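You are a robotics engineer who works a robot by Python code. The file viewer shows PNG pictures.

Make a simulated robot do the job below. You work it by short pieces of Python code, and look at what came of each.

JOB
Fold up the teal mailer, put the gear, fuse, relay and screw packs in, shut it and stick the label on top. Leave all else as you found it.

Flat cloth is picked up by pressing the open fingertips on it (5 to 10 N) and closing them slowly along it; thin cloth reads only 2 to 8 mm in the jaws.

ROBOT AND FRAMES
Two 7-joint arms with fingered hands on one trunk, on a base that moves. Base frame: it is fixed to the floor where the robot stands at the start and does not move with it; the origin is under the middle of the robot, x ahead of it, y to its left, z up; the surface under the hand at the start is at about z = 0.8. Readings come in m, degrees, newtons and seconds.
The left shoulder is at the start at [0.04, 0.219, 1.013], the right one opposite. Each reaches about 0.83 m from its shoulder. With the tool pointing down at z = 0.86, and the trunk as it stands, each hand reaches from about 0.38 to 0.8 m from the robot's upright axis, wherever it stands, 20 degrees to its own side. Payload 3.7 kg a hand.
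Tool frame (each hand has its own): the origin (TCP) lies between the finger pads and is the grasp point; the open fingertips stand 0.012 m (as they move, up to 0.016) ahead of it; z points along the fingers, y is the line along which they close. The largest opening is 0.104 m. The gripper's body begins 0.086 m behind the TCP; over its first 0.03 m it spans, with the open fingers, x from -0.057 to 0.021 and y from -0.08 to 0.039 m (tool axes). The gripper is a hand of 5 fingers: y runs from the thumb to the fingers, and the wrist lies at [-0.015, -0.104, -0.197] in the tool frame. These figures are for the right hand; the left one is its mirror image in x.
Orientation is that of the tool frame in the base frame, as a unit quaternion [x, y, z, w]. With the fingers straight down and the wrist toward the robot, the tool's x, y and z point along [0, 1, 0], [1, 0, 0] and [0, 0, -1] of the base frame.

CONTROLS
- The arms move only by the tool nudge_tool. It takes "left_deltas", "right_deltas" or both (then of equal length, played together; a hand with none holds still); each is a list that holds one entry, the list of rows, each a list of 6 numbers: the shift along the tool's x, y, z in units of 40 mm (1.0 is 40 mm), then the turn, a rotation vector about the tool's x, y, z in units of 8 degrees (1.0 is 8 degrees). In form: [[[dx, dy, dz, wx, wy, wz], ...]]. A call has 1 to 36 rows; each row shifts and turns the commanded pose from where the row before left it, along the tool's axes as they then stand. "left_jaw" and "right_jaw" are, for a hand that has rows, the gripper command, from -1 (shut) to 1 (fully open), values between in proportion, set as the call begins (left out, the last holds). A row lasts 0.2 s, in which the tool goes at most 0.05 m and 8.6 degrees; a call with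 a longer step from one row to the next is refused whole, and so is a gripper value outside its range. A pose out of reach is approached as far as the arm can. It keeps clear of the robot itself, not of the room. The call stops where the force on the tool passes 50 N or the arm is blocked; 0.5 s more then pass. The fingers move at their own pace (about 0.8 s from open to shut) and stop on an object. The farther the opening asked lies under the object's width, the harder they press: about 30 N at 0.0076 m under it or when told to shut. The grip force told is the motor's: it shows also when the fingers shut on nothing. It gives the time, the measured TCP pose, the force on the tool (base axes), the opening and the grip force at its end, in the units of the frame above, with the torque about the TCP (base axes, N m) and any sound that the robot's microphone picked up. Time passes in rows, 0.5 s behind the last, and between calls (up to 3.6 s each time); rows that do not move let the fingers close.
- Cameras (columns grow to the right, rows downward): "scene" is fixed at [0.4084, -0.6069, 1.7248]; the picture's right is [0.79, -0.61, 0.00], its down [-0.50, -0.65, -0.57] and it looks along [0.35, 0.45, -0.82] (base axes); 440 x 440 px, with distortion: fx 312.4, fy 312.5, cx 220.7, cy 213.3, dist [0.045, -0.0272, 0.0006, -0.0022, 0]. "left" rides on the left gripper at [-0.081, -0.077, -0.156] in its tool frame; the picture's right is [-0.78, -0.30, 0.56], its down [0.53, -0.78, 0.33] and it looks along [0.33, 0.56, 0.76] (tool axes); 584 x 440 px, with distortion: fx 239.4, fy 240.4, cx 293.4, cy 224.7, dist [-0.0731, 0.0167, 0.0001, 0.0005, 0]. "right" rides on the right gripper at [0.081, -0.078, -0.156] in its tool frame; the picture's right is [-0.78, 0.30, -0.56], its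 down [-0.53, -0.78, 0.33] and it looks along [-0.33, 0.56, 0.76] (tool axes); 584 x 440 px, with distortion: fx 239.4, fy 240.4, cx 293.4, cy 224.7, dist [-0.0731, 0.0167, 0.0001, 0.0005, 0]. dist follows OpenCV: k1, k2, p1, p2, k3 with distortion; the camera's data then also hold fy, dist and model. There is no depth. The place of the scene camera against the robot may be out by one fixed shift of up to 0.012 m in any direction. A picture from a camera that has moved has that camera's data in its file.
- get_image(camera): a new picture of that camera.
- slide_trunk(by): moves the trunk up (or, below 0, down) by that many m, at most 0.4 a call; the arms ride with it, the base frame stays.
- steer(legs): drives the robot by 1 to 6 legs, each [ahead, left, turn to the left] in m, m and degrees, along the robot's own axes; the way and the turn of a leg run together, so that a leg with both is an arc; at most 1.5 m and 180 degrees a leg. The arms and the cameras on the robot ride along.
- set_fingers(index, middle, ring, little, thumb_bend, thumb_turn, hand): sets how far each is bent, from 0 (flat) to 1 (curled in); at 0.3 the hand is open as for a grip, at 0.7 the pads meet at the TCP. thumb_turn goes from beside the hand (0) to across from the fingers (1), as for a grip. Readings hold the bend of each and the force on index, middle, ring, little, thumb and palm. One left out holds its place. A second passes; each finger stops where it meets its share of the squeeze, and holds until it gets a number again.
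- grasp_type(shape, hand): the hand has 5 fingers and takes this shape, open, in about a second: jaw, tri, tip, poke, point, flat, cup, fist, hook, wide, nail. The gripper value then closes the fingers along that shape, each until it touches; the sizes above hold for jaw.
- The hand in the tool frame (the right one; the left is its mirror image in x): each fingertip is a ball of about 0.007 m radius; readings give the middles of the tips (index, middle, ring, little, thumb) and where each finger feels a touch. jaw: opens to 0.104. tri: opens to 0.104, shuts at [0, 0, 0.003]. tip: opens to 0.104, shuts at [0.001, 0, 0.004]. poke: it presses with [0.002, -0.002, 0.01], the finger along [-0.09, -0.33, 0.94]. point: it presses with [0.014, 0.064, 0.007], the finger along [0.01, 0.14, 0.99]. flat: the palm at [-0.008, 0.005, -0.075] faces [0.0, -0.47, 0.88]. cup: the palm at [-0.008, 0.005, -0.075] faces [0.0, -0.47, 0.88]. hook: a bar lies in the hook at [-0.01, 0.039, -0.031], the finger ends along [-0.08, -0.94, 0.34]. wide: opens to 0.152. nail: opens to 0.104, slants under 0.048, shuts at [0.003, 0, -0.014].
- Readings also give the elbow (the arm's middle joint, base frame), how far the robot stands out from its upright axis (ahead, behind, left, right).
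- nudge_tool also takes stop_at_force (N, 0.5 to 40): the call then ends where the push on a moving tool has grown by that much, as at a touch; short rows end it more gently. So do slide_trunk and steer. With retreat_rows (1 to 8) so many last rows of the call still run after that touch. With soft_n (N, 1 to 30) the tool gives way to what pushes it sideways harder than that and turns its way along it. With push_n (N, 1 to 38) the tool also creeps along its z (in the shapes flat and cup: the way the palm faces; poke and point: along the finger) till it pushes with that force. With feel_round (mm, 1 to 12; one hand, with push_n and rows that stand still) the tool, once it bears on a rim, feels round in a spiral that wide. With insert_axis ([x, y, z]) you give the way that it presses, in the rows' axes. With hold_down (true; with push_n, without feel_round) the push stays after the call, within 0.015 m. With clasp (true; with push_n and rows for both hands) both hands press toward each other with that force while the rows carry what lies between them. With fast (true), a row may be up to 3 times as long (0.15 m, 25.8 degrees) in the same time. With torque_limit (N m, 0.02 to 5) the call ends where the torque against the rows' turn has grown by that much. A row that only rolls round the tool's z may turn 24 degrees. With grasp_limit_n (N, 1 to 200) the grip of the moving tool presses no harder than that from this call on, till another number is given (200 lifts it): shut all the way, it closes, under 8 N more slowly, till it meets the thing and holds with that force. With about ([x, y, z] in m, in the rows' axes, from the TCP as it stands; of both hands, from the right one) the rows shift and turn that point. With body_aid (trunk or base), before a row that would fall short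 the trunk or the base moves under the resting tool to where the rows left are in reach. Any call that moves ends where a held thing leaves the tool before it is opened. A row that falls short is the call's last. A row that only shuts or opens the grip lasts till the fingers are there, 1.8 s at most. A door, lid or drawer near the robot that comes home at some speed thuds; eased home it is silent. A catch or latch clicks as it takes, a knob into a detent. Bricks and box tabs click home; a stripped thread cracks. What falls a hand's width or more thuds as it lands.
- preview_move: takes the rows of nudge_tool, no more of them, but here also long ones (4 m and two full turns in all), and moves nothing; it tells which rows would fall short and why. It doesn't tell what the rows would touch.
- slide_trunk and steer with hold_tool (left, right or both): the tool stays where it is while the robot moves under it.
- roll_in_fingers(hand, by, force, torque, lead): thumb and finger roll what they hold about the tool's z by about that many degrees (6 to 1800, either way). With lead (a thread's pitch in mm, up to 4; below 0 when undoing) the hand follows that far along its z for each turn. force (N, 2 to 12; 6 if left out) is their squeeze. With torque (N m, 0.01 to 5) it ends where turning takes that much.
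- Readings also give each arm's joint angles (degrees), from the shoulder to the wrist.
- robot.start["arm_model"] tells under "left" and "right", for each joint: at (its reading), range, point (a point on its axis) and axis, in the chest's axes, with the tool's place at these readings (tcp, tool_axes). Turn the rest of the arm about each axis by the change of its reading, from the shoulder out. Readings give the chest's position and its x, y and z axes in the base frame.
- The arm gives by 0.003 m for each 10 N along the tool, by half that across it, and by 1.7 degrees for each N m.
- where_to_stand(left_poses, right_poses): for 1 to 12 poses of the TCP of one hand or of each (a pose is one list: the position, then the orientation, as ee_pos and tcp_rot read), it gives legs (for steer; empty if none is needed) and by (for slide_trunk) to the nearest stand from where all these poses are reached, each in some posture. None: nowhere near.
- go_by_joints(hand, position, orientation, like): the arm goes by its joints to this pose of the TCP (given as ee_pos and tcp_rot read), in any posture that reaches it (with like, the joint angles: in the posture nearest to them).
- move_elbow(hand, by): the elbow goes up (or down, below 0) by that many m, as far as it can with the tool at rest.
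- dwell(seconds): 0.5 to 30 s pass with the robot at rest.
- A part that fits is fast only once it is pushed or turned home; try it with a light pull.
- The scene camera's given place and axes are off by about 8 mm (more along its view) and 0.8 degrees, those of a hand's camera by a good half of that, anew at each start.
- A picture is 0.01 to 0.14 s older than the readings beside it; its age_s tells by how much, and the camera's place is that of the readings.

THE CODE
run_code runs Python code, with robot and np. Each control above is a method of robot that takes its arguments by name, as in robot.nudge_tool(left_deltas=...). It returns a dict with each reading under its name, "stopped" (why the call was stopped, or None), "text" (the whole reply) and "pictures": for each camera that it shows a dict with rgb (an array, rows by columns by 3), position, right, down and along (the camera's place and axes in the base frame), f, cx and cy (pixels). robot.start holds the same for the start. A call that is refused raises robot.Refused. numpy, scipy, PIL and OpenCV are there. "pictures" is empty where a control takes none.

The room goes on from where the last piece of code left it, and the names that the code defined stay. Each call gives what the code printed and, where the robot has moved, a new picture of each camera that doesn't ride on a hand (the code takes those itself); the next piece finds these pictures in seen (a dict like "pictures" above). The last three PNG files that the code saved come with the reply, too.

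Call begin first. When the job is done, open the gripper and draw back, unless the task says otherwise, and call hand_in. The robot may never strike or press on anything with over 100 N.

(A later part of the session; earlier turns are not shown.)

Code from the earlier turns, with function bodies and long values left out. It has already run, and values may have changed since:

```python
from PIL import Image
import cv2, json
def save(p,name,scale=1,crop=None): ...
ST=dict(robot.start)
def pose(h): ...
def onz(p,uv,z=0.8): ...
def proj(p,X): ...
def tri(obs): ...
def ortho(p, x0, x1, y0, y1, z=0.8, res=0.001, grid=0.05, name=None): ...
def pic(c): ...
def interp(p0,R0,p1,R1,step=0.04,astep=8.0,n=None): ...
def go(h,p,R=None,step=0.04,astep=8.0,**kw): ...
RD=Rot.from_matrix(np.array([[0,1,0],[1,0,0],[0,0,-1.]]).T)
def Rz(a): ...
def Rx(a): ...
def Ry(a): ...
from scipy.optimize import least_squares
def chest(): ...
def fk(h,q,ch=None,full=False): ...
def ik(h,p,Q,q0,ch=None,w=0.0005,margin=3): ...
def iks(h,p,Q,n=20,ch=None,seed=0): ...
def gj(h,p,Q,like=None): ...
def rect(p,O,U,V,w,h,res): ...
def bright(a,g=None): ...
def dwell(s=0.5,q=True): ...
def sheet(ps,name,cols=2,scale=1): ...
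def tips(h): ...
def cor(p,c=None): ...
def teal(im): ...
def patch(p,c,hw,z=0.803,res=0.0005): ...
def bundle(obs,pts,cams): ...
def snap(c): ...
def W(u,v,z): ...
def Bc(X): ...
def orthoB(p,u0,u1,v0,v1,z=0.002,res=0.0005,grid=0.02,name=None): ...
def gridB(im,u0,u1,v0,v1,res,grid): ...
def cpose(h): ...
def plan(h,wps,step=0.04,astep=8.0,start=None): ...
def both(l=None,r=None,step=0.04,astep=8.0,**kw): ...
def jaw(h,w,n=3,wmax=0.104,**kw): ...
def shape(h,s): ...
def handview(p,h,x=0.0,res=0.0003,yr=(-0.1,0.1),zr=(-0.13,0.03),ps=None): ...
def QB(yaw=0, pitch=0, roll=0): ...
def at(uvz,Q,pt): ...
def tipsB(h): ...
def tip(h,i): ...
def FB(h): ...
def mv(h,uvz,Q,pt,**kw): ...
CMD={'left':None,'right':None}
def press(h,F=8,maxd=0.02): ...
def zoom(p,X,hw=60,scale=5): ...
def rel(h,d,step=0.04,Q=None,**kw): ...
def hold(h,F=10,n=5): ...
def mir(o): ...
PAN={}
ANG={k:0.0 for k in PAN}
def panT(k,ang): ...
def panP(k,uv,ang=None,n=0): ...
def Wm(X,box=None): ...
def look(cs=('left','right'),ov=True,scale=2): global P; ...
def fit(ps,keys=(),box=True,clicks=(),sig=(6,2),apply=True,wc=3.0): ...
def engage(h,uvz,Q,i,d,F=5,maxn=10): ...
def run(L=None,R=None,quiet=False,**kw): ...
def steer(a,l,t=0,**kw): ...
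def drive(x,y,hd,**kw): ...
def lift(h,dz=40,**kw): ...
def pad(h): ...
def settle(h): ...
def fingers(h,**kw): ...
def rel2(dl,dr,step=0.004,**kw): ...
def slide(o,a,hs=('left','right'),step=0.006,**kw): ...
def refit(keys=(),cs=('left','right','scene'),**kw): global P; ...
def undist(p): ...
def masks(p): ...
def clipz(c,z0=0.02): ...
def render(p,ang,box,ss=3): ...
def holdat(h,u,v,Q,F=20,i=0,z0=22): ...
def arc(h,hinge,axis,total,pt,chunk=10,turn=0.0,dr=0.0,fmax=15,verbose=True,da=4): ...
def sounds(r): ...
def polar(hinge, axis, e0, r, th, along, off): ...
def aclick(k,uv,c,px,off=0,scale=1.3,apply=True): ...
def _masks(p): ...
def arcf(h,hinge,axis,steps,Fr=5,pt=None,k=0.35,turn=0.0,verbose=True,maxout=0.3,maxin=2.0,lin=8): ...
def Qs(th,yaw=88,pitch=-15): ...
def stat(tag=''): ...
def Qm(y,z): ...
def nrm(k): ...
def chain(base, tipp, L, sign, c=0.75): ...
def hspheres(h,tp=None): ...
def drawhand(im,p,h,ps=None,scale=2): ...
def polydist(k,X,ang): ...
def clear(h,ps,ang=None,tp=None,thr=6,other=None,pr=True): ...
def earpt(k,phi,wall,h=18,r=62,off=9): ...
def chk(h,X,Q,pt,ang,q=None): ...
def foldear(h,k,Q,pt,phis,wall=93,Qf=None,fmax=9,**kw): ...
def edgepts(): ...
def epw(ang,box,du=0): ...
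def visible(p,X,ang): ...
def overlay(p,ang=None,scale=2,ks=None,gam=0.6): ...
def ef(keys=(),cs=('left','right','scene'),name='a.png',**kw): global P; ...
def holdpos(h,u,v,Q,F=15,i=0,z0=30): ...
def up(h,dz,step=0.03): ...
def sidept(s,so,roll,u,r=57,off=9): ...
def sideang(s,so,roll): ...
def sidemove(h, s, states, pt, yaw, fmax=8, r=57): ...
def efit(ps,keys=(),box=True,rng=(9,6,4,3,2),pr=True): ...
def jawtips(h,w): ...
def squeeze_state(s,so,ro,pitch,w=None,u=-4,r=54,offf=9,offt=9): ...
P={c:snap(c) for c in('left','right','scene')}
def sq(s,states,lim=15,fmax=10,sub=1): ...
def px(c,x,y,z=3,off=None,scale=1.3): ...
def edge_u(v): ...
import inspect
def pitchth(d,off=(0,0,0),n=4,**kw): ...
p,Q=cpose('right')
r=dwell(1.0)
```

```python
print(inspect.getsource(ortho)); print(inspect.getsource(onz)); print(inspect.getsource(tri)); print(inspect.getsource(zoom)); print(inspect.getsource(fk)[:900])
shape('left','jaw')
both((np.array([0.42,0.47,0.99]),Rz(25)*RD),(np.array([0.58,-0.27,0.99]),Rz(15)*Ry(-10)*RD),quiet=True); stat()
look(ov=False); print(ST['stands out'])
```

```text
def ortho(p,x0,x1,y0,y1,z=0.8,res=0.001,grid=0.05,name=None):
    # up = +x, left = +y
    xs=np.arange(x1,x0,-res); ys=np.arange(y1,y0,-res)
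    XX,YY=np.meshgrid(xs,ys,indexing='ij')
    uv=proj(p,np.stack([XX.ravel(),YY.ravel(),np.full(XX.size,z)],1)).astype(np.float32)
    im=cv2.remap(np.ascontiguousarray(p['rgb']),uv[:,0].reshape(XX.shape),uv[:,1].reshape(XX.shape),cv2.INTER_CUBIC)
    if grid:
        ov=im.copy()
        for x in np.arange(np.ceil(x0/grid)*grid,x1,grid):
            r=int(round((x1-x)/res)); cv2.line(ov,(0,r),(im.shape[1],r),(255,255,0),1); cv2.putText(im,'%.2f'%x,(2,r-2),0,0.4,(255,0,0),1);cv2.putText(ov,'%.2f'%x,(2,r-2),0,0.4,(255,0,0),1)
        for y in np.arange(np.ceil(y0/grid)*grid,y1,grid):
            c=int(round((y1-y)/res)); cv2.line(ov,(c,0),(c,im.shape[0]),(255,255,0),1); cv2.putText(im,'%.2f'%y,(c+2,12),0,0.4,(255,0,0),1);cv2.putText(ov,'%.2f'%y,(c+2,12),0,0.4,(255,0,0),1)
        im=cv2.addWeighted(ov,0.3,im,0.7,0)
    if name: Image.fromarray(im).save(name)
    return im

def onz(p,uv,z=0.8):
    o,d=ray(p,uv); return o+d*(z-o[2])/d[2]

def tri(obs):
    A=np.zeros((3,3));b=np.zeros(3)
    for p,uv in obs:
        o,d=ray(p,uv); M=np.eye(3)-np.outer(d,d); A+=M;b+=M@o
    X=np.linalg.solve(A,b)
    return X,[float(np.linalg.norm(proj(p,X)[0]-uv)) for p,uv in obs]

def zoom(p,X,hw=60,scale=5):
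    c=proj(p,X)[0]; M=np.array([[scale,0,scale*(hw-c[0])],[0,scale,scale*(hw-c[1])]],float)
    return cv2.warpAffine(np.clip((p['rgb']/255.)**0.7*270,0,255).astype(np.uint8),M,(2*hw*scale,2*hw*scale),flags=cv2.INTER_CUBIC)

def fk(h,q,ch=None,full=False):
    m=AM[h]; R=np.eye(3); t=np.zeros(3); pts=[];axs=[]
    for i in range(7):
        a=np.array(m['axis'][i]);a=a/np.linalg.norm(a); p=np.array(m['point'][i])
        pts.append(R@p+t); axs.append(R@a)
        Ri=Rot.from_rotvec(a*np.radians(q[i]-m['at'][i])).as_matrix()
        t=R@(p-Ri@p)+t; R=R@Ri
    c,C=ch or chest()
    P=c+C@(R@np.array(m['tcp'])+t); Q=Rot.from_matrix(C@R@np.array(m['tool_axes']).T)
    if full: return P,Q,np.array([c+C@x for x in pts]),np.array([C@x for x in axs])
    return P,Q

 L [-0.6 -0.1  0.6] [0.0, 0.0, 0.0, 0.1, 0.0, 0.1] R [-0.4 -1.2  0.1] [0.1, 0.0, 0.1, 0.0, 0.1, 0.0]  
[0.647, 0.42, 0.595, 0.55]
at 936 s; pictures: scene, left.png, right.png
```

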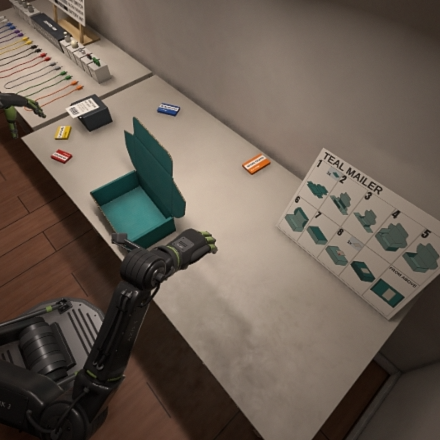

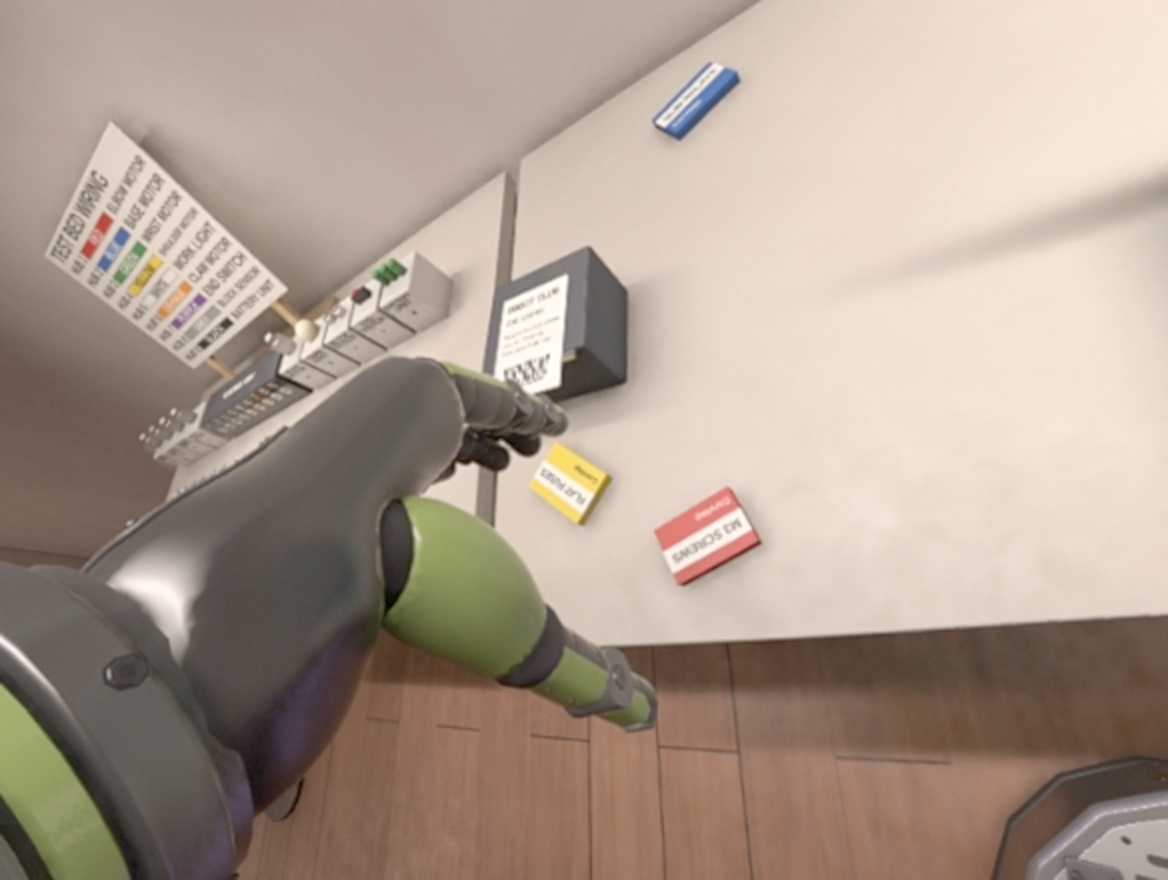

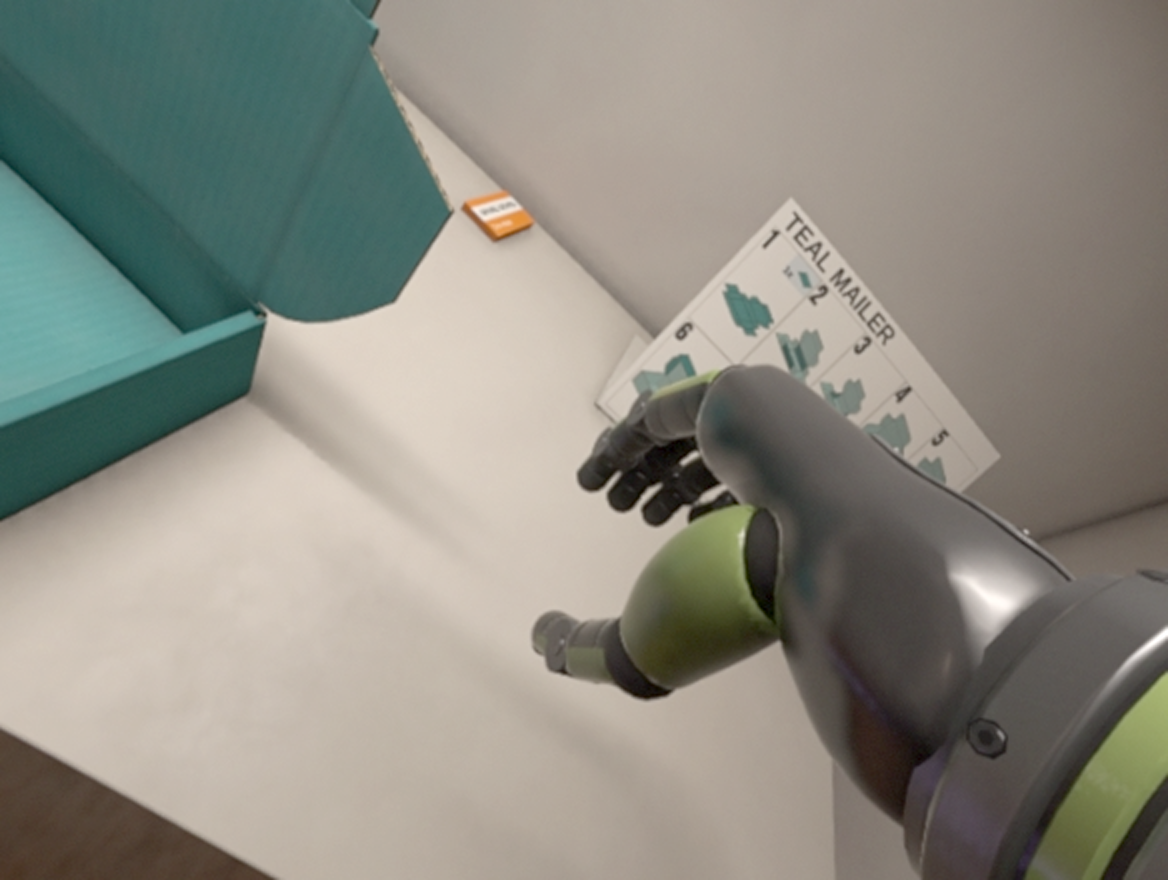

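```python
from scipy.spatial import ConvexHull
PK={'gear':[1.04,-0.005,0,85,60,15],'fuse':[0.52,0.61,50,65,50,15],'relay':[0.945,0.48,-45,75,45,15],'screw':[0.46,0.49,-45,70,48,15]}
HUE={'gear':(12,7),'fuse':(26,7),'relay':(108,10),'screw':(0,7)}
def pkc(x,z0=0.801):
    c=np.array([[a*x[3]/2,b*x[4]/2,h*x[5]] for h in(0,1) for a,b in((1,1),(-1,1),(-1,-1),(1,-1))])/1000
    return Rz(x[2]).apply(c)+[x[0],x[1],z0]
def pkcont(p,k,z0=0.801):
    c=proj(p,np.array([[PK[k][0],PK[k][1],z0+0.008]]))[0]; H,Wd=p['rgb'].shape[:2]
    if not(5<c[0]<Wd-5 and 5<c[1]<H-5): return None
    d=np.linalg.norm(np.array(p['position'])-[PK[k][0],PK[k][1],z0]); hw=int(p['f']*0.085/d)+8; S=4
    M=np.array([[S,0,S*(hw-c[0])],[0,S,S*(hw-c[1])]],float)
    im=cv2.warpAffine(np.ascontiguousarray(p['rgb']),M,(2*hw*S,2*hw*S),flags=cv2.INTER_CUBIC)
    hsv=cv2.cvtColor(im,cv2.COLOR_RGB2HSV).astype(int); h0,dh=HUE[k]
    m=(np.abs((hsv[...,0]-h0+90)%180-90)<=dh)&(hsv[...,1]>95)&(hsv[...,2]>45)
    m=cv2.morphologyEx(m.astype(np.uint8),cv2.MORPH_OPEN,np.ones((3,3)))
    n,lab,st,cen=cv2.connectedComponentsWithStats(m)
    ids=[i for i in range(1,n) if st[i,4]>60 and np.linalg.norm(cen[i]-hw*S)<hw*S*0.55]
    if not ids: return None
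    pts=np.argwhere(np.isin(lab,ids))[:,::-1].astype(np.int32); hull=cv2.convexHull(pts)[:,0].astype(float)
    hh=np.vstack([hull,hull[:1]]); s=np.r_[0,np.cumsum(np.linalg.norm(np.diff(hh,axis=0),axis=1))]; ss=np.linspace(0,s[-1],60,endpoint=False)
    return np.c_[np.interp(ss,s,hh[:,0]),np.interp(ss,s,hh[:,1])]/S-hw+c
def pkfit(k,ps,dims=True,z0=0.801,hfix=None):
    ob=[(p,pkcont(p,k,z0)) for p in ps]; ob=[(p,c) for p,c in ob if c is not None]
    x0=np.array(PK[k],float); sc=np.array([1e-3,1e-3,1,1,1,1])*([1]*6 if dims else [1,1,1,0,0,0])
    def f(x):
        X=pkc(x0+x*sc,z0); r=[]
        for p,c in ob:
            e=ConvexHull(proj(p,X)).equations; r.append((c@e[:,:2].T+e[:,2]).max(1)*(0.4 if p['cam']=='scene' else 1))
        return np.concatenate(r+[x*[0.01,0.01,0.01,0.02,0.02,0.1]])
    best=None
    for dy in((0,45,90,135) if dims else (0,)):
        s=least_squares(f,np.array([0,0,dy,0,0,0.]),loss='soft_l1',diff_step=None,x_scale=1)
        if best is None or s.cost<best.cost: best=s
    x=x0+best.x*sc
    if x[4]>x[3]: x[3],x[4]=x[4],x[3]; x[2]+=90
    x[2]=(x[2]+90)%180-90; PK[k]=list(x); print(k,np.round(x,4),[p['cam'] for p,c in ob],'rms',np.sqrt(np.mean(best.fun**2)).round(2))
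    ims=[]
    for p,c in ob:
        d=np.linalg.norm(np.array(p['position'])-[x[0],x[1],z0]); hw=int(p['f']*0.075/d)+4; S=max(2,int(160/hw)); ce=proj(p,np.array([[x[0],x[1],z0]]))[0]
        im=zoom(p,np.array([[x[0],x[1],z0]]),hw,S); U=((proj(p,pkc(x,z0))-ce+hw)*S).round().astype(int)
        for a,b in[(0,1),(1,2),(2,3),(3,0),(4,5),(5,6),(6,7),(7,4),(0,4),(1,5),(2,6),(3,7)]: cv2.line(im,tuple(U[a]),tuple(U[b]),(0,255,0),1,cv2.LINE_AA)
        ims.append(cv2.resize(im,(320,320)))
    return ims
P['scene']=snap('scene'); P0=dict(P)
ims=[]
for k in PK: ims+=pkfit(k,[P['right' if k=='gear' else 'left'],P['scene']])
save=save
Image.fromarray(np.vstack([np.hstack(ims[:4]),np.hstack(ims[4:8])])).save('a.png')
```

```text
gear [ 1.0416 -0.0126  0.8291 98.7712 58.7901 14.5992] ['right', 'scene'] rms 0.21
fuse [ 0.5176  0.6145 54.9158 66.1114 52.0044 16.6017] ['left', 'scene'] rms 0.2
relay [  0.9376   0.4716 -56.655   86.0476  20.3065   8.8219] ['left', 'scene'] rms 0.21
screw [  0.4595   0.4873 -64.3408  65.4681  44.7595  13.8325] ['left', 'scene'] rms 0.12
at 936 s; pictures: a.png
```

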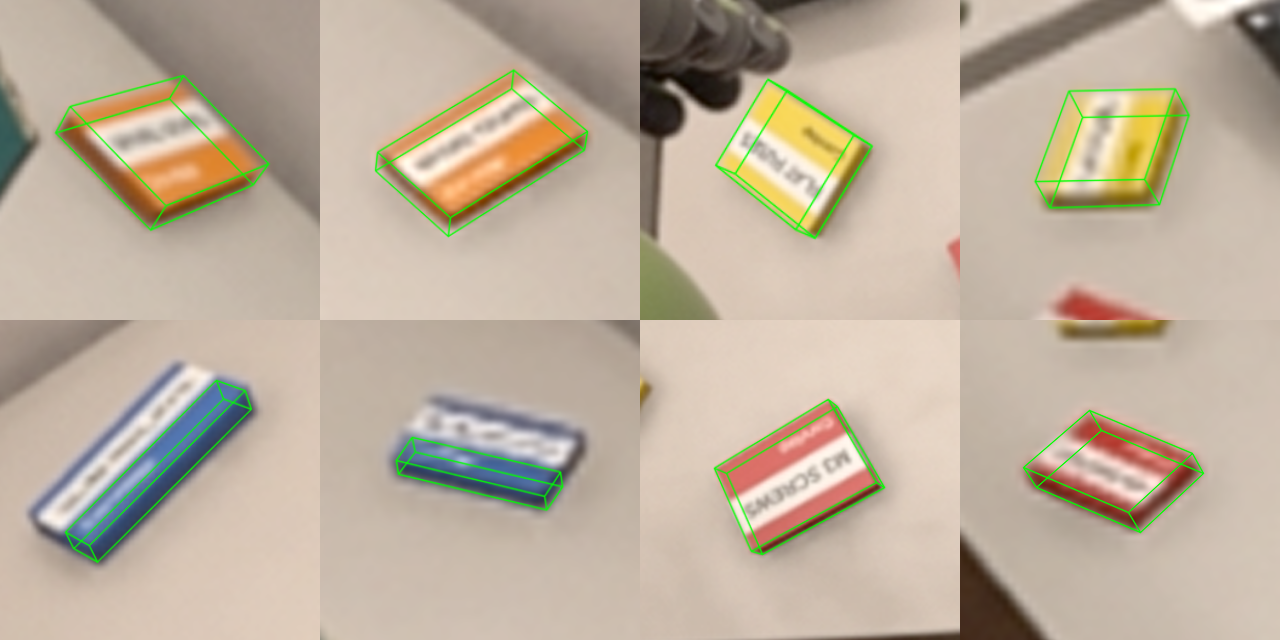

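```python
HUE['relay']=(112,16)
def boxpts(ang=None,step=12):
    ang=ang or ANG; out=[]
    from matplotlib.path import Path
    for k,v in PAN.items():
        poly=np.array(v[3],float); lo,hi=poly.min(0),poly.max(0)
        g=np.array([(a,b) for a in np.arange(lo[0],hi[0]+1,step) for b in np.arange(lo[1],hi[1]+1,step)])
        ins=np.array([cv2.pointPolygonTest(poly.astype(np.float32),(float(a),float(b)),False)>=0 for a,b in g])
        out.append(Wm(panP(k,np.vstack([g[ins],poly]),ang)))
    return np.vstack(out)
```

```text
at 936 s; pictures: none, as the robot has not moved
```

```python
def boxpts(ang=None,step=12):
    ang=ang or ANG; out=[]
    for k,v in PAN.items():
        poly=np.array(v[3],float); lo,hi=poly.min(0),poly.max(0)
        g=np.array([(a,b) for a in np.arange(lo[0],hi[0]+1,step) for b in np.arange(lo[1],hi[1]+1,step)])
        ins=np.array([cv2.pointPolygonTest(poly.astype(np.float32),(float(a),float(b)),False)>=0 for a,b in g])
        out.append(Wm(panP(k,np.vstack([g[ins],poly]),ang)))
    return np.vstack(out)
BP=boxpts(); print(BP.shape,BP.min(0),BP.max(0))
def segd(X,a,b):
    t=np.clip((X-a)@(b-a)/((b-a)@(b-a)),0,1); return np.linalg.norm(X-a-t[:,None]*(b-a),axis=1).min()
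def armclr(h,q,ch=None,X=None):
    P_,Q_,pts,_=fk(h,q,ch,True); X=BP if X is None else X
    return min(segd(X,pts[1],pts[3])-0.06,segd(X,pts[3],pts[5])-0.055,segd(X,pts[5],P_+Q_.apply([0,-0.03,-0.1]))-0.05), pts
def chat(x,y,hd,z=1.0117): return (np.array([x,y,z]),Rz(hd).as_matrix())
g=PK['gear']; res=[]
for roll in(15,25,35):
    Q=Rz(g[2]+90)*Rx(-roll)*RD; p=np.array([g[0]-0.005,g[1],0.815])
    if roll==15: print('wrist',p+Q.apply([-0.015,-0.104,-0.197]))
    for bx in(0.16,0.2):
        for hd in(30,50,70):
            for by in(-0.3,-0.22,-0.14,-0.06):
                for z in (1.01,):
                    ch=chat(bx,by,hd,z); q,e=ik('right',p,Q,[60,50,-50,30,80,-70,-40],ch)
                    if e<0.002:
                        c,pts=armclr('right',q,ch); print(roll,bx,by,hd,q.round(),'clr %.3f'%c,pts[3].round(2))
```

```text
(1781, 3) [ 0.462  -0.128   0.8025] [0.6752 0.238  1.1081]
wrist [ 1.0017 -0.1171  1.0092]
15 0.2 -0.06 50 [ 83.  50. -44.  14.  85. -76. -88.] clr -0.028 [ 0.71 -0.16  1.  ]
15 0.2 -0.22 70 [ 69.  68. -40.  31.  88. -70. -71.] clr 0.055 [ 0.74 -0.24  0.98]
15 0.2 -0.14 70 [ 45.  80. -26.  42.  99. -70. -73.] clr 0.028 [ 0.73 -0.23  0.98]
15 0.2 -0.06 70 [ 15.  74.  32.  44.  75. -85. -79.] clr -0.036 [ 0.72 -0.17  0.94]
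25 0.16 -0.22 70 [ 72.  65. -41.  24.  85. -62. -81.] clr 0.039 [ 0.69 -0.22  0.98]
25 0.16 -0.14 70 [ 51.  78. -31.  37.  97. -62. -81.] clr 0.025 [ 0.69 -0.22  0.98]
25 0.16 -0.06 70 [ 16.  76.  23.  39.  83. -73. -87.] clr -0.026 [ 0.68 -0.17  0.95]
25 0.2 -0.22 50 [ 86.  32. -48.   8.  80. -58. -84.] clr 0.041 [ 0.69 -0.22  1.  ]
25 0.2 -0.14 50 [ 73.  51. -44.  38.  82. -63. -74.] clr 0.060 [ 0.71 -0.25  0.96]
25 0.2 -0.06 50 [ 65.  62. -40.  46.  88. -65. -76.] clr 0.031 [ 0.7  -0.23  0.95]
25 0.2 -0.3 70 [ 69.  62. -44.  37.  80. -58. -64.] clr 0.111 [ 0.73 -0.29  0.97]
25 0.2 -0.22 70 [ 54.  77. -41.  52.  93. -56. -63.] clr 0.095 [ 0.73 -0.29  0.97]
25 0.2 -0.14 70 [ 13.  70.  24.  59.  74. -71. -69.] clr 0.038 [ 0.72 -0.24  0.92]
25 0.2 -0.06 70 [  8.  63.  51.  60.  61. -85. -80.] clr -0.021 [ 0.7  -0.17  0.88]
35 0.16 -0.14 50 [ 74.  48. -44.  30.  81. -54. -84.] clr 0.044 [ 0.67 -0.23  0.96]
35 0.16 -0.06 50 [ 65.  59. -39.  40.  86. -57. -86.] clr 0.026 [ 0.66 -0.22  0.95]
35 0.16 -0.3 70 [ 71.  60. -44.  30.  78. -49. -74.] clr 0.089 [ 0.69 -0.27  0.97]
35 0.16 -0.22 70 [ 54.  75. -40.  47.  89. -48. -71.] clr 0.091 [ 0.69 -0.28  0.97]
35 0.16 -0.14 70 [ 52.  90. -57.  55. 115. -40. -79.] clr 0.066 [ 0.69 -0.27  1.01]
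35 0.16 -0.06 70 [ 71.  99. -83.  56. 130. -41. -92.] clr 0.029 [ 0.67 -0.23  1.02]
35 0.2 -0.06 30 [ 79.  28. -47.  24.  82. -55. -90.] clr 0.020 [ 0.66 -0.21  0.97]
35 0.2 -0.22 50 [ 73.  45. -49.  42.  73. -51. -67.] clr 0.111 [ 0.7  -0.29  0.95]
35 0.2 -0.14 50 [ 64.  57. -44.  55.  78. -53. -67.] clr 0.093 [ 0.7  -0.29  0.94]
35 0.2 -0.06 50 [ 51.  66. -31.  61.  83. -55. -73.] clr 0.058 [ 0.69 -0.27  0.94]
35 0.2 -0.3 70 [ 57.  68. -40.  54.  73. -49. -55.] clr 0.142 [ 0.73 -0.33  0.95]
35 0.2 -0.22 70 [ 51.  85. -50.  65.  92. -40. -56.] clr 0.118 [ 0.73 -0.33  0.99]
35 0.2 -0.14 70 [ 61.  97. -72.  71. 111. -34. -68.] clr 0.079 [ 0.71 -0.3   1.03]
35 0.2 -0.06 70 [ 80. 106. -89.  72. 119. -37. -81.] clr 0.042 [ 0.69 -0.27  1.02]
at 936 s; pictures: none, as the robot has not moved
```

```python
c1,e1=tri([(P0['right'],np.array([791,198])/2),(P0['scene'],np.array([325,148.]))]); c2=onz(P0['right'],np.array([595,403])/2,0.803); c3,e3=tri([(P0['right'],np.array([1000,456])/2),(P0['scene'],np.array([440,200.]))]); c4=onz(P0['scene'],np.array([390,320.]),0.803)
print(c1,e1,c2,c4)
CARD=np.array([c2+(c1-c2)*a+(c4-c2)*b for a in np.linspace(0,1,15) for b in np.linspace(0,1,20)])
both((np.array([0.36,0.33,1.0]),Rz(0)*RD),(np.array([0.52,-0.22,1.0]),Rz(20)*RD),quiet=True)
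drive(0.0,-0.24,0.0); CMD['left']=CMD['right']=None
print(pose('left')[0],pose('right')[0])
go('right',[0.68,-0.31,1.0],Rz(45)*RD,quiet=True); stat(); print(ST['right_joint angles'])
```

```text
[ 1.066  -0.2549  1.0646] [0.30296046284489564, 0.20790051659572928] [ 0.9081 -0.267   0.803 ] [ 0.9508 -0.6938  0.803 ]
base [-0.0041, -0.2439, -0.1] None
[0.3631 0.0298 1.0008] [ 0.5265 -0.519   1.0002]
 L [ 0.5 -0.8  1.1] [0.1, 0.0, 0.1, 0.0, 0.0, 0.0] R [0.8 0.4 0.3] [0.0, 0.1, 0.0, 0.0, 0.0, 0.1]  
[103.5, 2.2, -60.0, 20.3, 82.3, -79.6, -26.5]
at 943 s; pictures: scene
```

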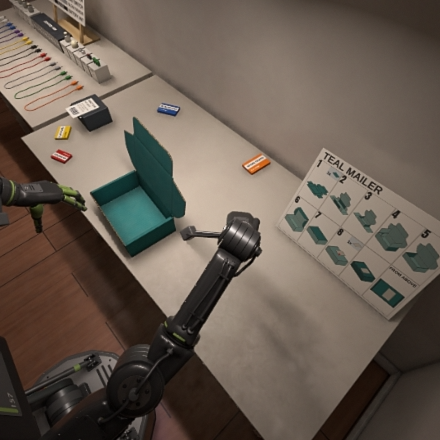

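```python
drive(0.10,-0.24,35.0,hold_tool='right'); print(pose('right')[0],ST['right_joint angles'],ST['right_elbow'])
OBS=np.vstack([BP,CARD])
go('right',[0.80,-0.20,1.0],Rz(65)*Rx(-10)*RD,quiet=True); stat(); print(pose('right')[0],ST['right_joint angles'],ST['right_elbow'],armclr('right',ST['right_joint angles'],X=OBS)[0])
look(('right',),ov=False)
```

```text
base [0.1069, -0.237, 34.4] None
[ 0.6776 -0.3185  1.0022] [94.1, 78.6, -55.8, 105.3, 90.0, -90.9, 16.7] [0.4988, -0.6075, 1.0214]
 L [-0.   0.2 -0.5] [0.1, 0.0, 0.1, 0.0, 0.1, 0.1] R [ 0.5 -0.2  0.1] [0.0, 0.0, 0.0, 0.1, 0.1, 0.0]  
[ 0.8024 -0.2001  1.0011] [95.2, 50.1, -60.0, 68.8, 80.3, -84.9, -16.8] [0.5681, -0.4652, 1.0425] 0.12758003351325886
at 949 s; pictures: scene, right.png
```

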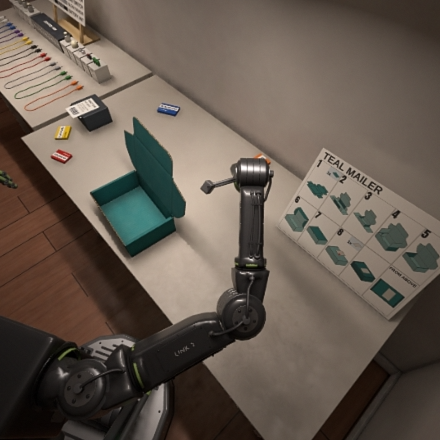

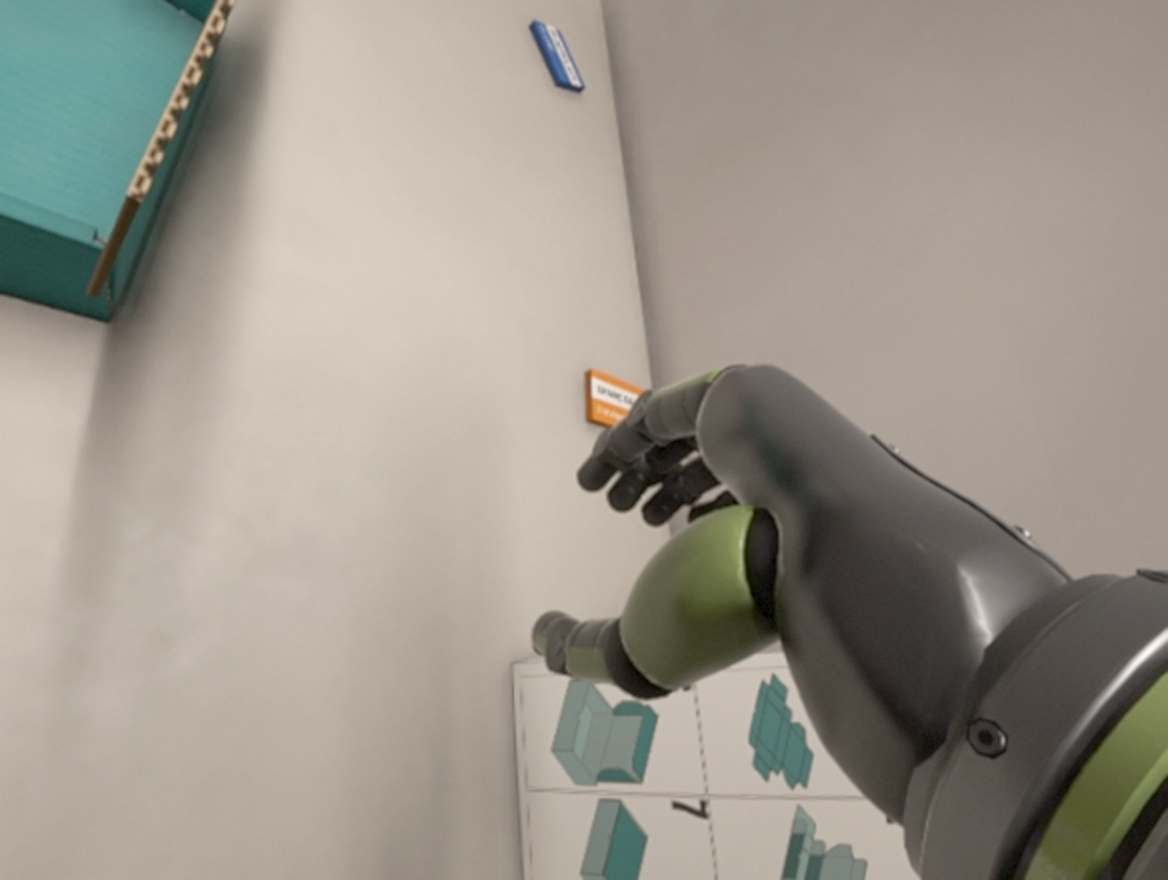

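```python
go('right',[0.86,-0.19,0.98],Rz(70)*Rx(-15)*RD,quiet=True)
drive(0.19,-0.24,63.0,hold_tool='right'); print(pose('right')[0],ST['right_joint angles'],ST['right_elbow'])
Qg=Rz(91)*Rx(-25)*RD
go('right',[0.97,-0.06,0.92],Qg,quiet=True,right_jaw=1.0); stat(); print(pose('right')[0],ST['right_joint angles'],ST['right_elbow'],armclr('right',ST['right_joint angles'],X=OBS)[0])
look(('right',),ov=False); P1=P['right']; P['scene']=snap('scene')
ims=pkfit('gear',[P['right'],P0['right'],P0['scene']]); Image.fromarray(np.hstack(ims)).save('a.png')
```

```text
base [0.1851, -0.2408, 63.3] None
[ 0.8596 -0.1855  0.9813] [88.6, 101.2, -56.9, 99.3, 88.2, -82.4, -13.6] [0.6595, -0.483, 1.0232]
 L [-1.7 -0.2  0.1] [0.0, 0.0, 0.0, 0.0, 0.0, 0.0] R [-0.2  0.1  0. ] [0.0, 0.0, 0.1, 0.1, 0.1, 0.0]  
[ 0.9714 -0.0574  0.918 ] [82.0, 77.7, -59.7, 67.2, 87.3, -67.0, -49.0] [0.7106, -0.3654, 1.0088] 0.13027709427042988
gear [ 1.0391 -0.0094  0.0865 96.515  57.8524 15.0612] ['right', 'right', 'scene'] rms 0.61
at 959 s; pictures: scene, right.png, a.png
```

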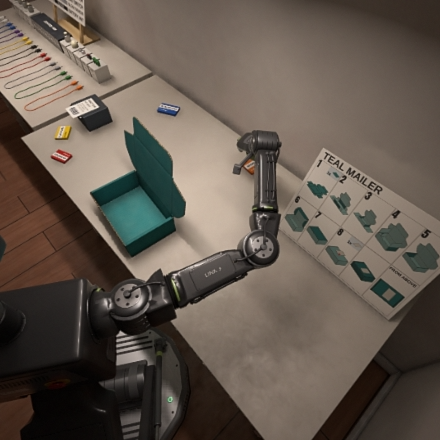

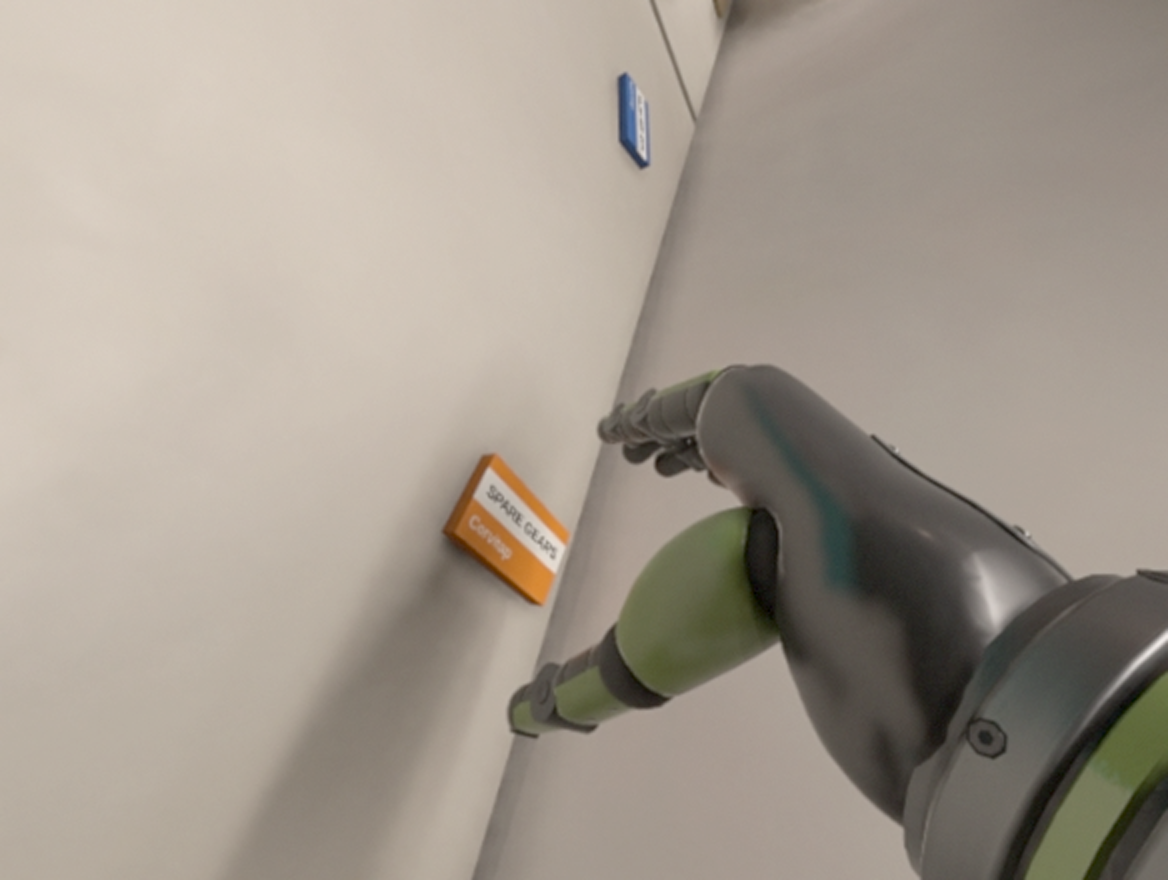

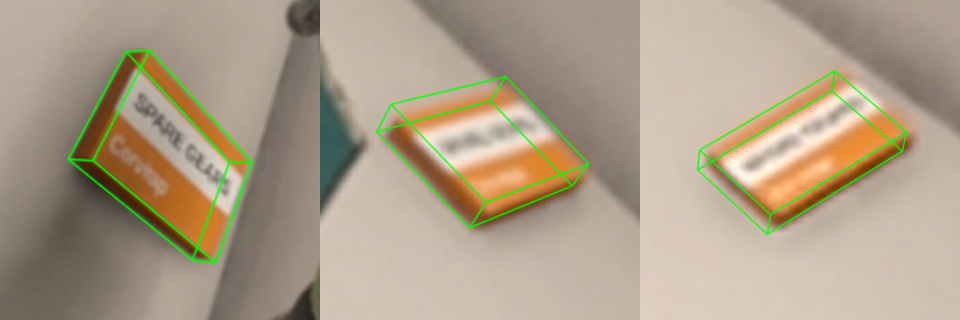

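```python
print(onz(P1,np.array([595,470])/2,0.801),onz(P1,np.array([660,260])/2,0.801))
for roll in(0,8,15):
    Q=Rz(90.3)*Rx(-roll)*RD
    for z in(0.86,0.812):
        q,e=ik('right',np.array([1.036,-0.009,z]),Q,ST['right_joint angles']); print(roll,z,q.round(),round(e,4),round(armclr('right',q,X=OBS)[0],3))
shape('right','tri'); print(ST['right_fingertips'])
```

```text
[1.1058 0.0952 0.801 ] [1.085 0.404 0.801]
0 0.86 [ 93.  50. -59.   7.  91. -73. -72.] 0.0465 0.039
0 0.812 [ 87.  50. -58.   8.  96. -70. -74.] 0.0456 0.036
8 0.86 [ 93.  49. -58.   7.  89. -71. -76.] 0.029 0.036
8 0.812 [ 87.  49. -61.   8.  97. -67. -78.] 0.0281 0.033
15 0.86 [ 93.  49. -60.   8.  89. -68. -78.] 0.0136 0.033
15 0.812 [ 86.  49. -57.   8.  91. -65. -81.] 0.0127 0.03
[[0.0096, 0.0582, 0.0028], [-0.0092, 0.0589, 0.0043], [-0.0247, -0.0087, -0.0485], [-0.0377, -0.0084, -0.0556], [-0.0005, -0.0593, 0.0014]]
at 962 s; pictures: scene
```

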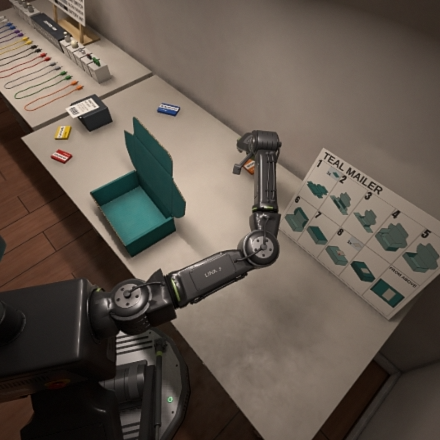

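```python
drive(0.215,-0.205,68.0,hold_tool='right')
Qg=Rz(90.3)*Rx(-12)*RD
for z in(0.86,0.812):
    q,e=ik('right',np.array([1.036,-0.009,z]),Qg,ST['right_joint angles']); print(z,q.round(),round(e,4),round(armclr('right',q,X=OBS)[0],3))
if e<0.002:
    go('right',[1.03,-0.009,0.87],Qg,quiet=True,step=0.025,right_jaw=2*0.085/0.104-1); stat(); print(pose('right')[0],ST['right_joint angles'],ST['right_elbow'],armclr('right',ST['right_joint angles'],X=OBS)[0])
    look(('right',),ov=False)
    ims=pkfit('gear',[P['right'],P1]); Image.fromarray(np.hstack(ims)).save('a.png')
    dwell(1); print(ST['right_wrist_force'],tips('right'))
```

```text
base [0.2125, -0.1995, 68.0] None
0.86 [ 83.  70. -60.  35.  96. -73. -65.] 0.0 0.058
0.812 [ 74.  71. -60.  37. 102. -67. -67.] 0.0 0.063
 L [-0.   0.5  0. ] [0.0, 0.0, 0.0, 0.1, 0.0, 0.0] R [ 0.8  0.  -0.4] [0.0, 0.0, 0.0, 0.1, 0.0, 0.0]  
[ 1.0302 -0.0077  0.8722] [82.6, 71.0, -56.8, 38.0, 93.7, -75.3, -63.1] [0.7507, -0.2475, 1.0061] 0.06131180339685646
gear [ 1.0375 -0.0101 -0.3959 93.6241 58.2144 16.7713] ['right', 'right'] rms 1.11
[-0.1, -0.1, 0.0] [[ 1.0227  0.0415  0.8656]
 [ 1.0398  0.0422  0.8706]
 [ 1.0435 -0.0142  0.9329]
 [ 1.0527 -0.0157  0.9395]
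 [ 1.031  -0.0575  0.8696]]
at 969 s; pictures: scene, right.png, a.png
```

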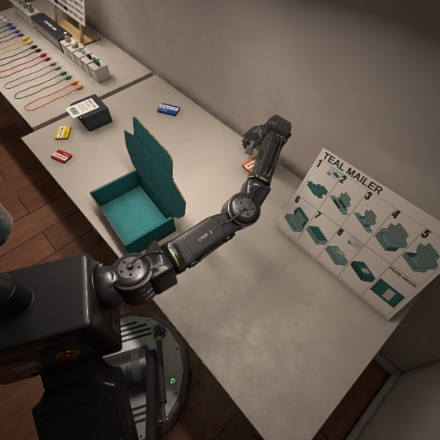

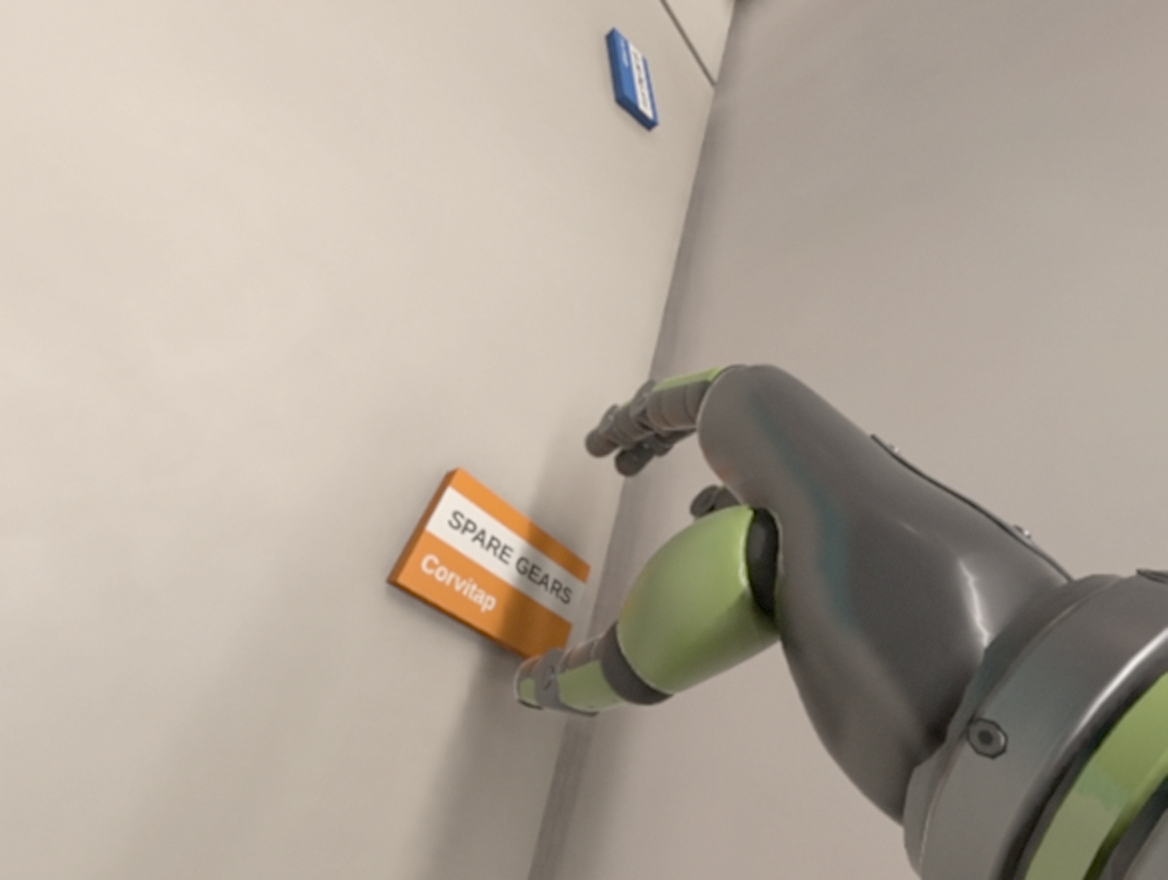

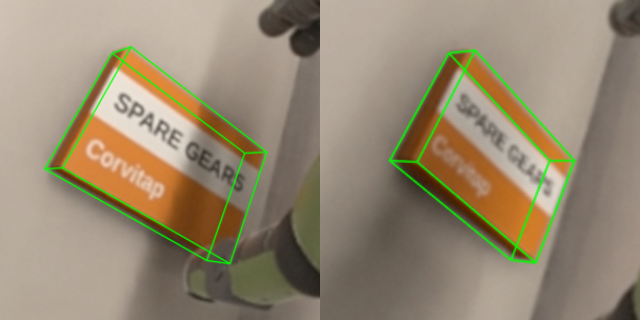

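```python
go('right',[1.037,-0.010,0.83],Qg,quiet=True,step=0.015,right_jaw=2*0.078/0.104-1); print(tips('right')[[0,1,4]])
r=go('right',[1.037,-0.010,0.8145],Qg,quiet=True,step=0.003,stop_at_force=3); stat(); print(tips('right')[[0,1,4]])
CMD['right']=None if r['stopped'] else CMD['right']
p,Q=pose('right'); zlow=tips('right')[[0,1,4],2].min(); print(zlow)
go('right',[1.037,-0.010,p[2]+0.8095-zlow],Qg,quiet=True)
jaw('right',0.0,n=6,quiet=True,grasp_limit_n=15); stat(); print(ST['right_width'],tips('right')[[0,1,4]])
rel('right',(-5,0,30),step=0.008,quiet=True); dwell(2); print(ST['right_wrist_force'],ST['right_width'],ST['right_finger forces'])
look(('right',),ov=False)
```

```text
[[ 1.0288  0.0369  0.8242]
 [ 1.0452  0.0377  0.828 ]
 [ 1.0369 -0.0554  0.8282]]
 L [-0.4  0.2  0.4] [0.0, 0.1, 0.0, 0.0, 0.1, 0.1] R [-0.1  0.2  0.1] [0.1, 0.0, 0.0, 0.0, 0.0, 0.1]  
[[ 1.0292  0.0367  0.8095]
 [ 1.0456  0.0371  0.8126]
 [ 1.0373 -0.056   0.8128]]
0.8095352258114796
 L [ 0.1  0.7 -0.6] [0.0, 0.1, 0.0, 0.1, 0.0, 0.0] R [-0.5  0.9 -0.3] [7.1, 7.4, 0.0, 0.0, 14.4, 0.1]  
0.0511 [[ 1.0297  0.024   0.8106]
 [ 1.0452  0.0239  0.8134]
 [ 1.0376 -0.0434  0.8124]]
[0.7, -0.3, 0.0] 0.0511 [7.2, 7.2, 0.0, 0.0, 14.5, 0.1]
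at 978 s; pictures: scene, right.png
```

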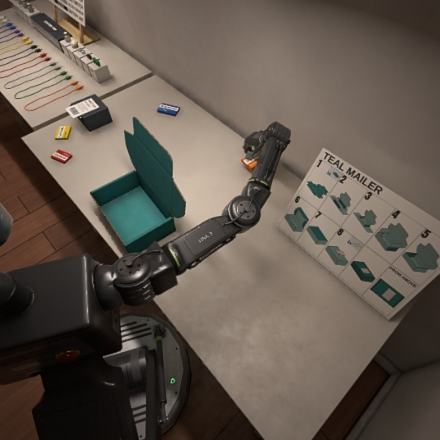

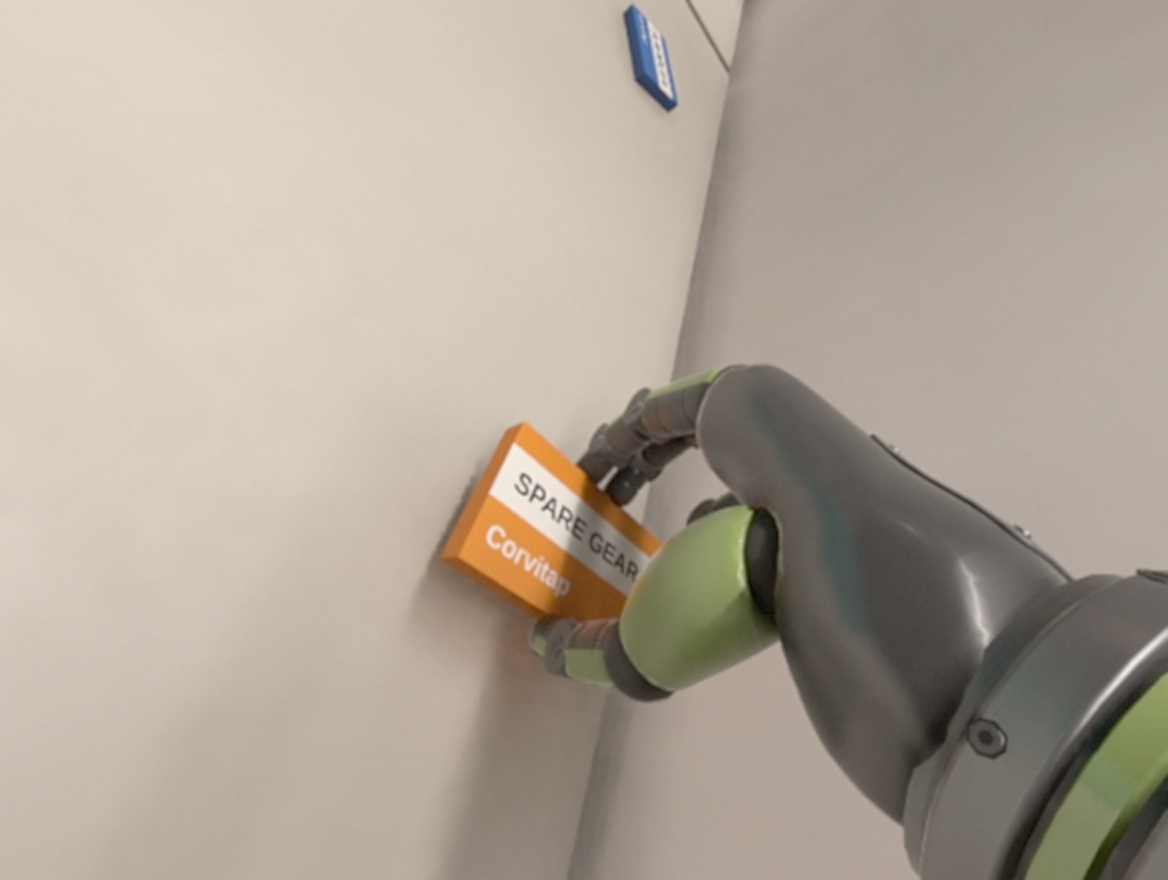

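```python
print(ST['right_mean force'])
QG=lambda yaw: Rz(yaw)*Rx(-12)*RD
go('right',[0.97,-0.06,0.92],QG(88),quiet=True,step=0.03); go('right',[0.84,-0.20,0.98],QG(70),quiet=True,step=0.03); stat()
drive(0.107,-0.237,35.0,hold_tool='right'); stat()
go('right',[0.66,-0.31,0.99],QG(45),quiet=True,step=0.03); stat()
drive(0.0,-0.24,0.0,hold_tool='right'); stat()
go('right',[0.45,-0.44,0.99],QG(50),quiet=True,step=0.03); stat(); print(ST['right_width'],pose('left')[0],ST['right_joint angles'])
drive(0.0,0.06,0.0); stat(); print(pose('left')[0],pose('right')[0])
ef([],rng=(9,6,4,2))
```

```text
[-0.1, 0.19, -0.42]
 L [-0.3  1.1  0.5] [0.0, 0.0, 0.1, 0.1, 0.0, 0.0] R [ 1.5  0.3 -0.5] [7.1, 7.4, 0.0, 0.1, 14.5, 0.0]  
base [0.1117, -0.24, 35.2] None
 L [-0.8 -0.2  0.6] [0.0, 0.0, 0.0, 0.0, 0.0, 0.0] R [-0.5 -0.3  0.2] [7.2, 7.3, 0.0, 0.0, 14.4, 0.1]  
 L [-1.3  0.3  0.6] [0.0, 0.0, 0.1, 0.0, 0.1, 0.1] R [-0.1 -0.1 -1.1] [7.2, 7.3, 0.0, 0.1, 14.5, 0.0]  
base [0.0023, -0.2395, 0.5] None
 L [ 0.4  0.  -0.9] [0.1, 0.0, 0.0, 0.1, 0.0, 0.0] R [ 0.1  1.1 -0.6] [7.6, 6.8, 0.0, 0.0, 14.4, 0.0]  
 L [ 0.4 -1.3 -0.6] [0.0, 0.0, 0.0, 0.1, 0.0, 0.1] R [ 0.5 -0.4  0.6] [7.6, 6.8, 0.0, 0.0, 14.4, 0.0]  
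0.0506 [0.3631 0.0342 1.0004] [77.1, 48.9, -37.0, 115.4, 82.0, -98.3, 4.5]
base [-0.0003, 0.0656, -0.2] None
 L [-0.2 -0.   0.9] [0.0, 0.0, 0.0, 0.0, 0.1, 0.0] R [ 0.3  0.5 -0.8] [7.5, 7.0, 0.0, 0.0, 14.4, 0.0]  
[0.3626 0.3413 0.9997] [ 0.4459 -0.1329  0.9898]
efit [0.5467 0.057 ] -0.37 {} n 1436 med 0.47
at 998 s; pictures: scene, a.png
```

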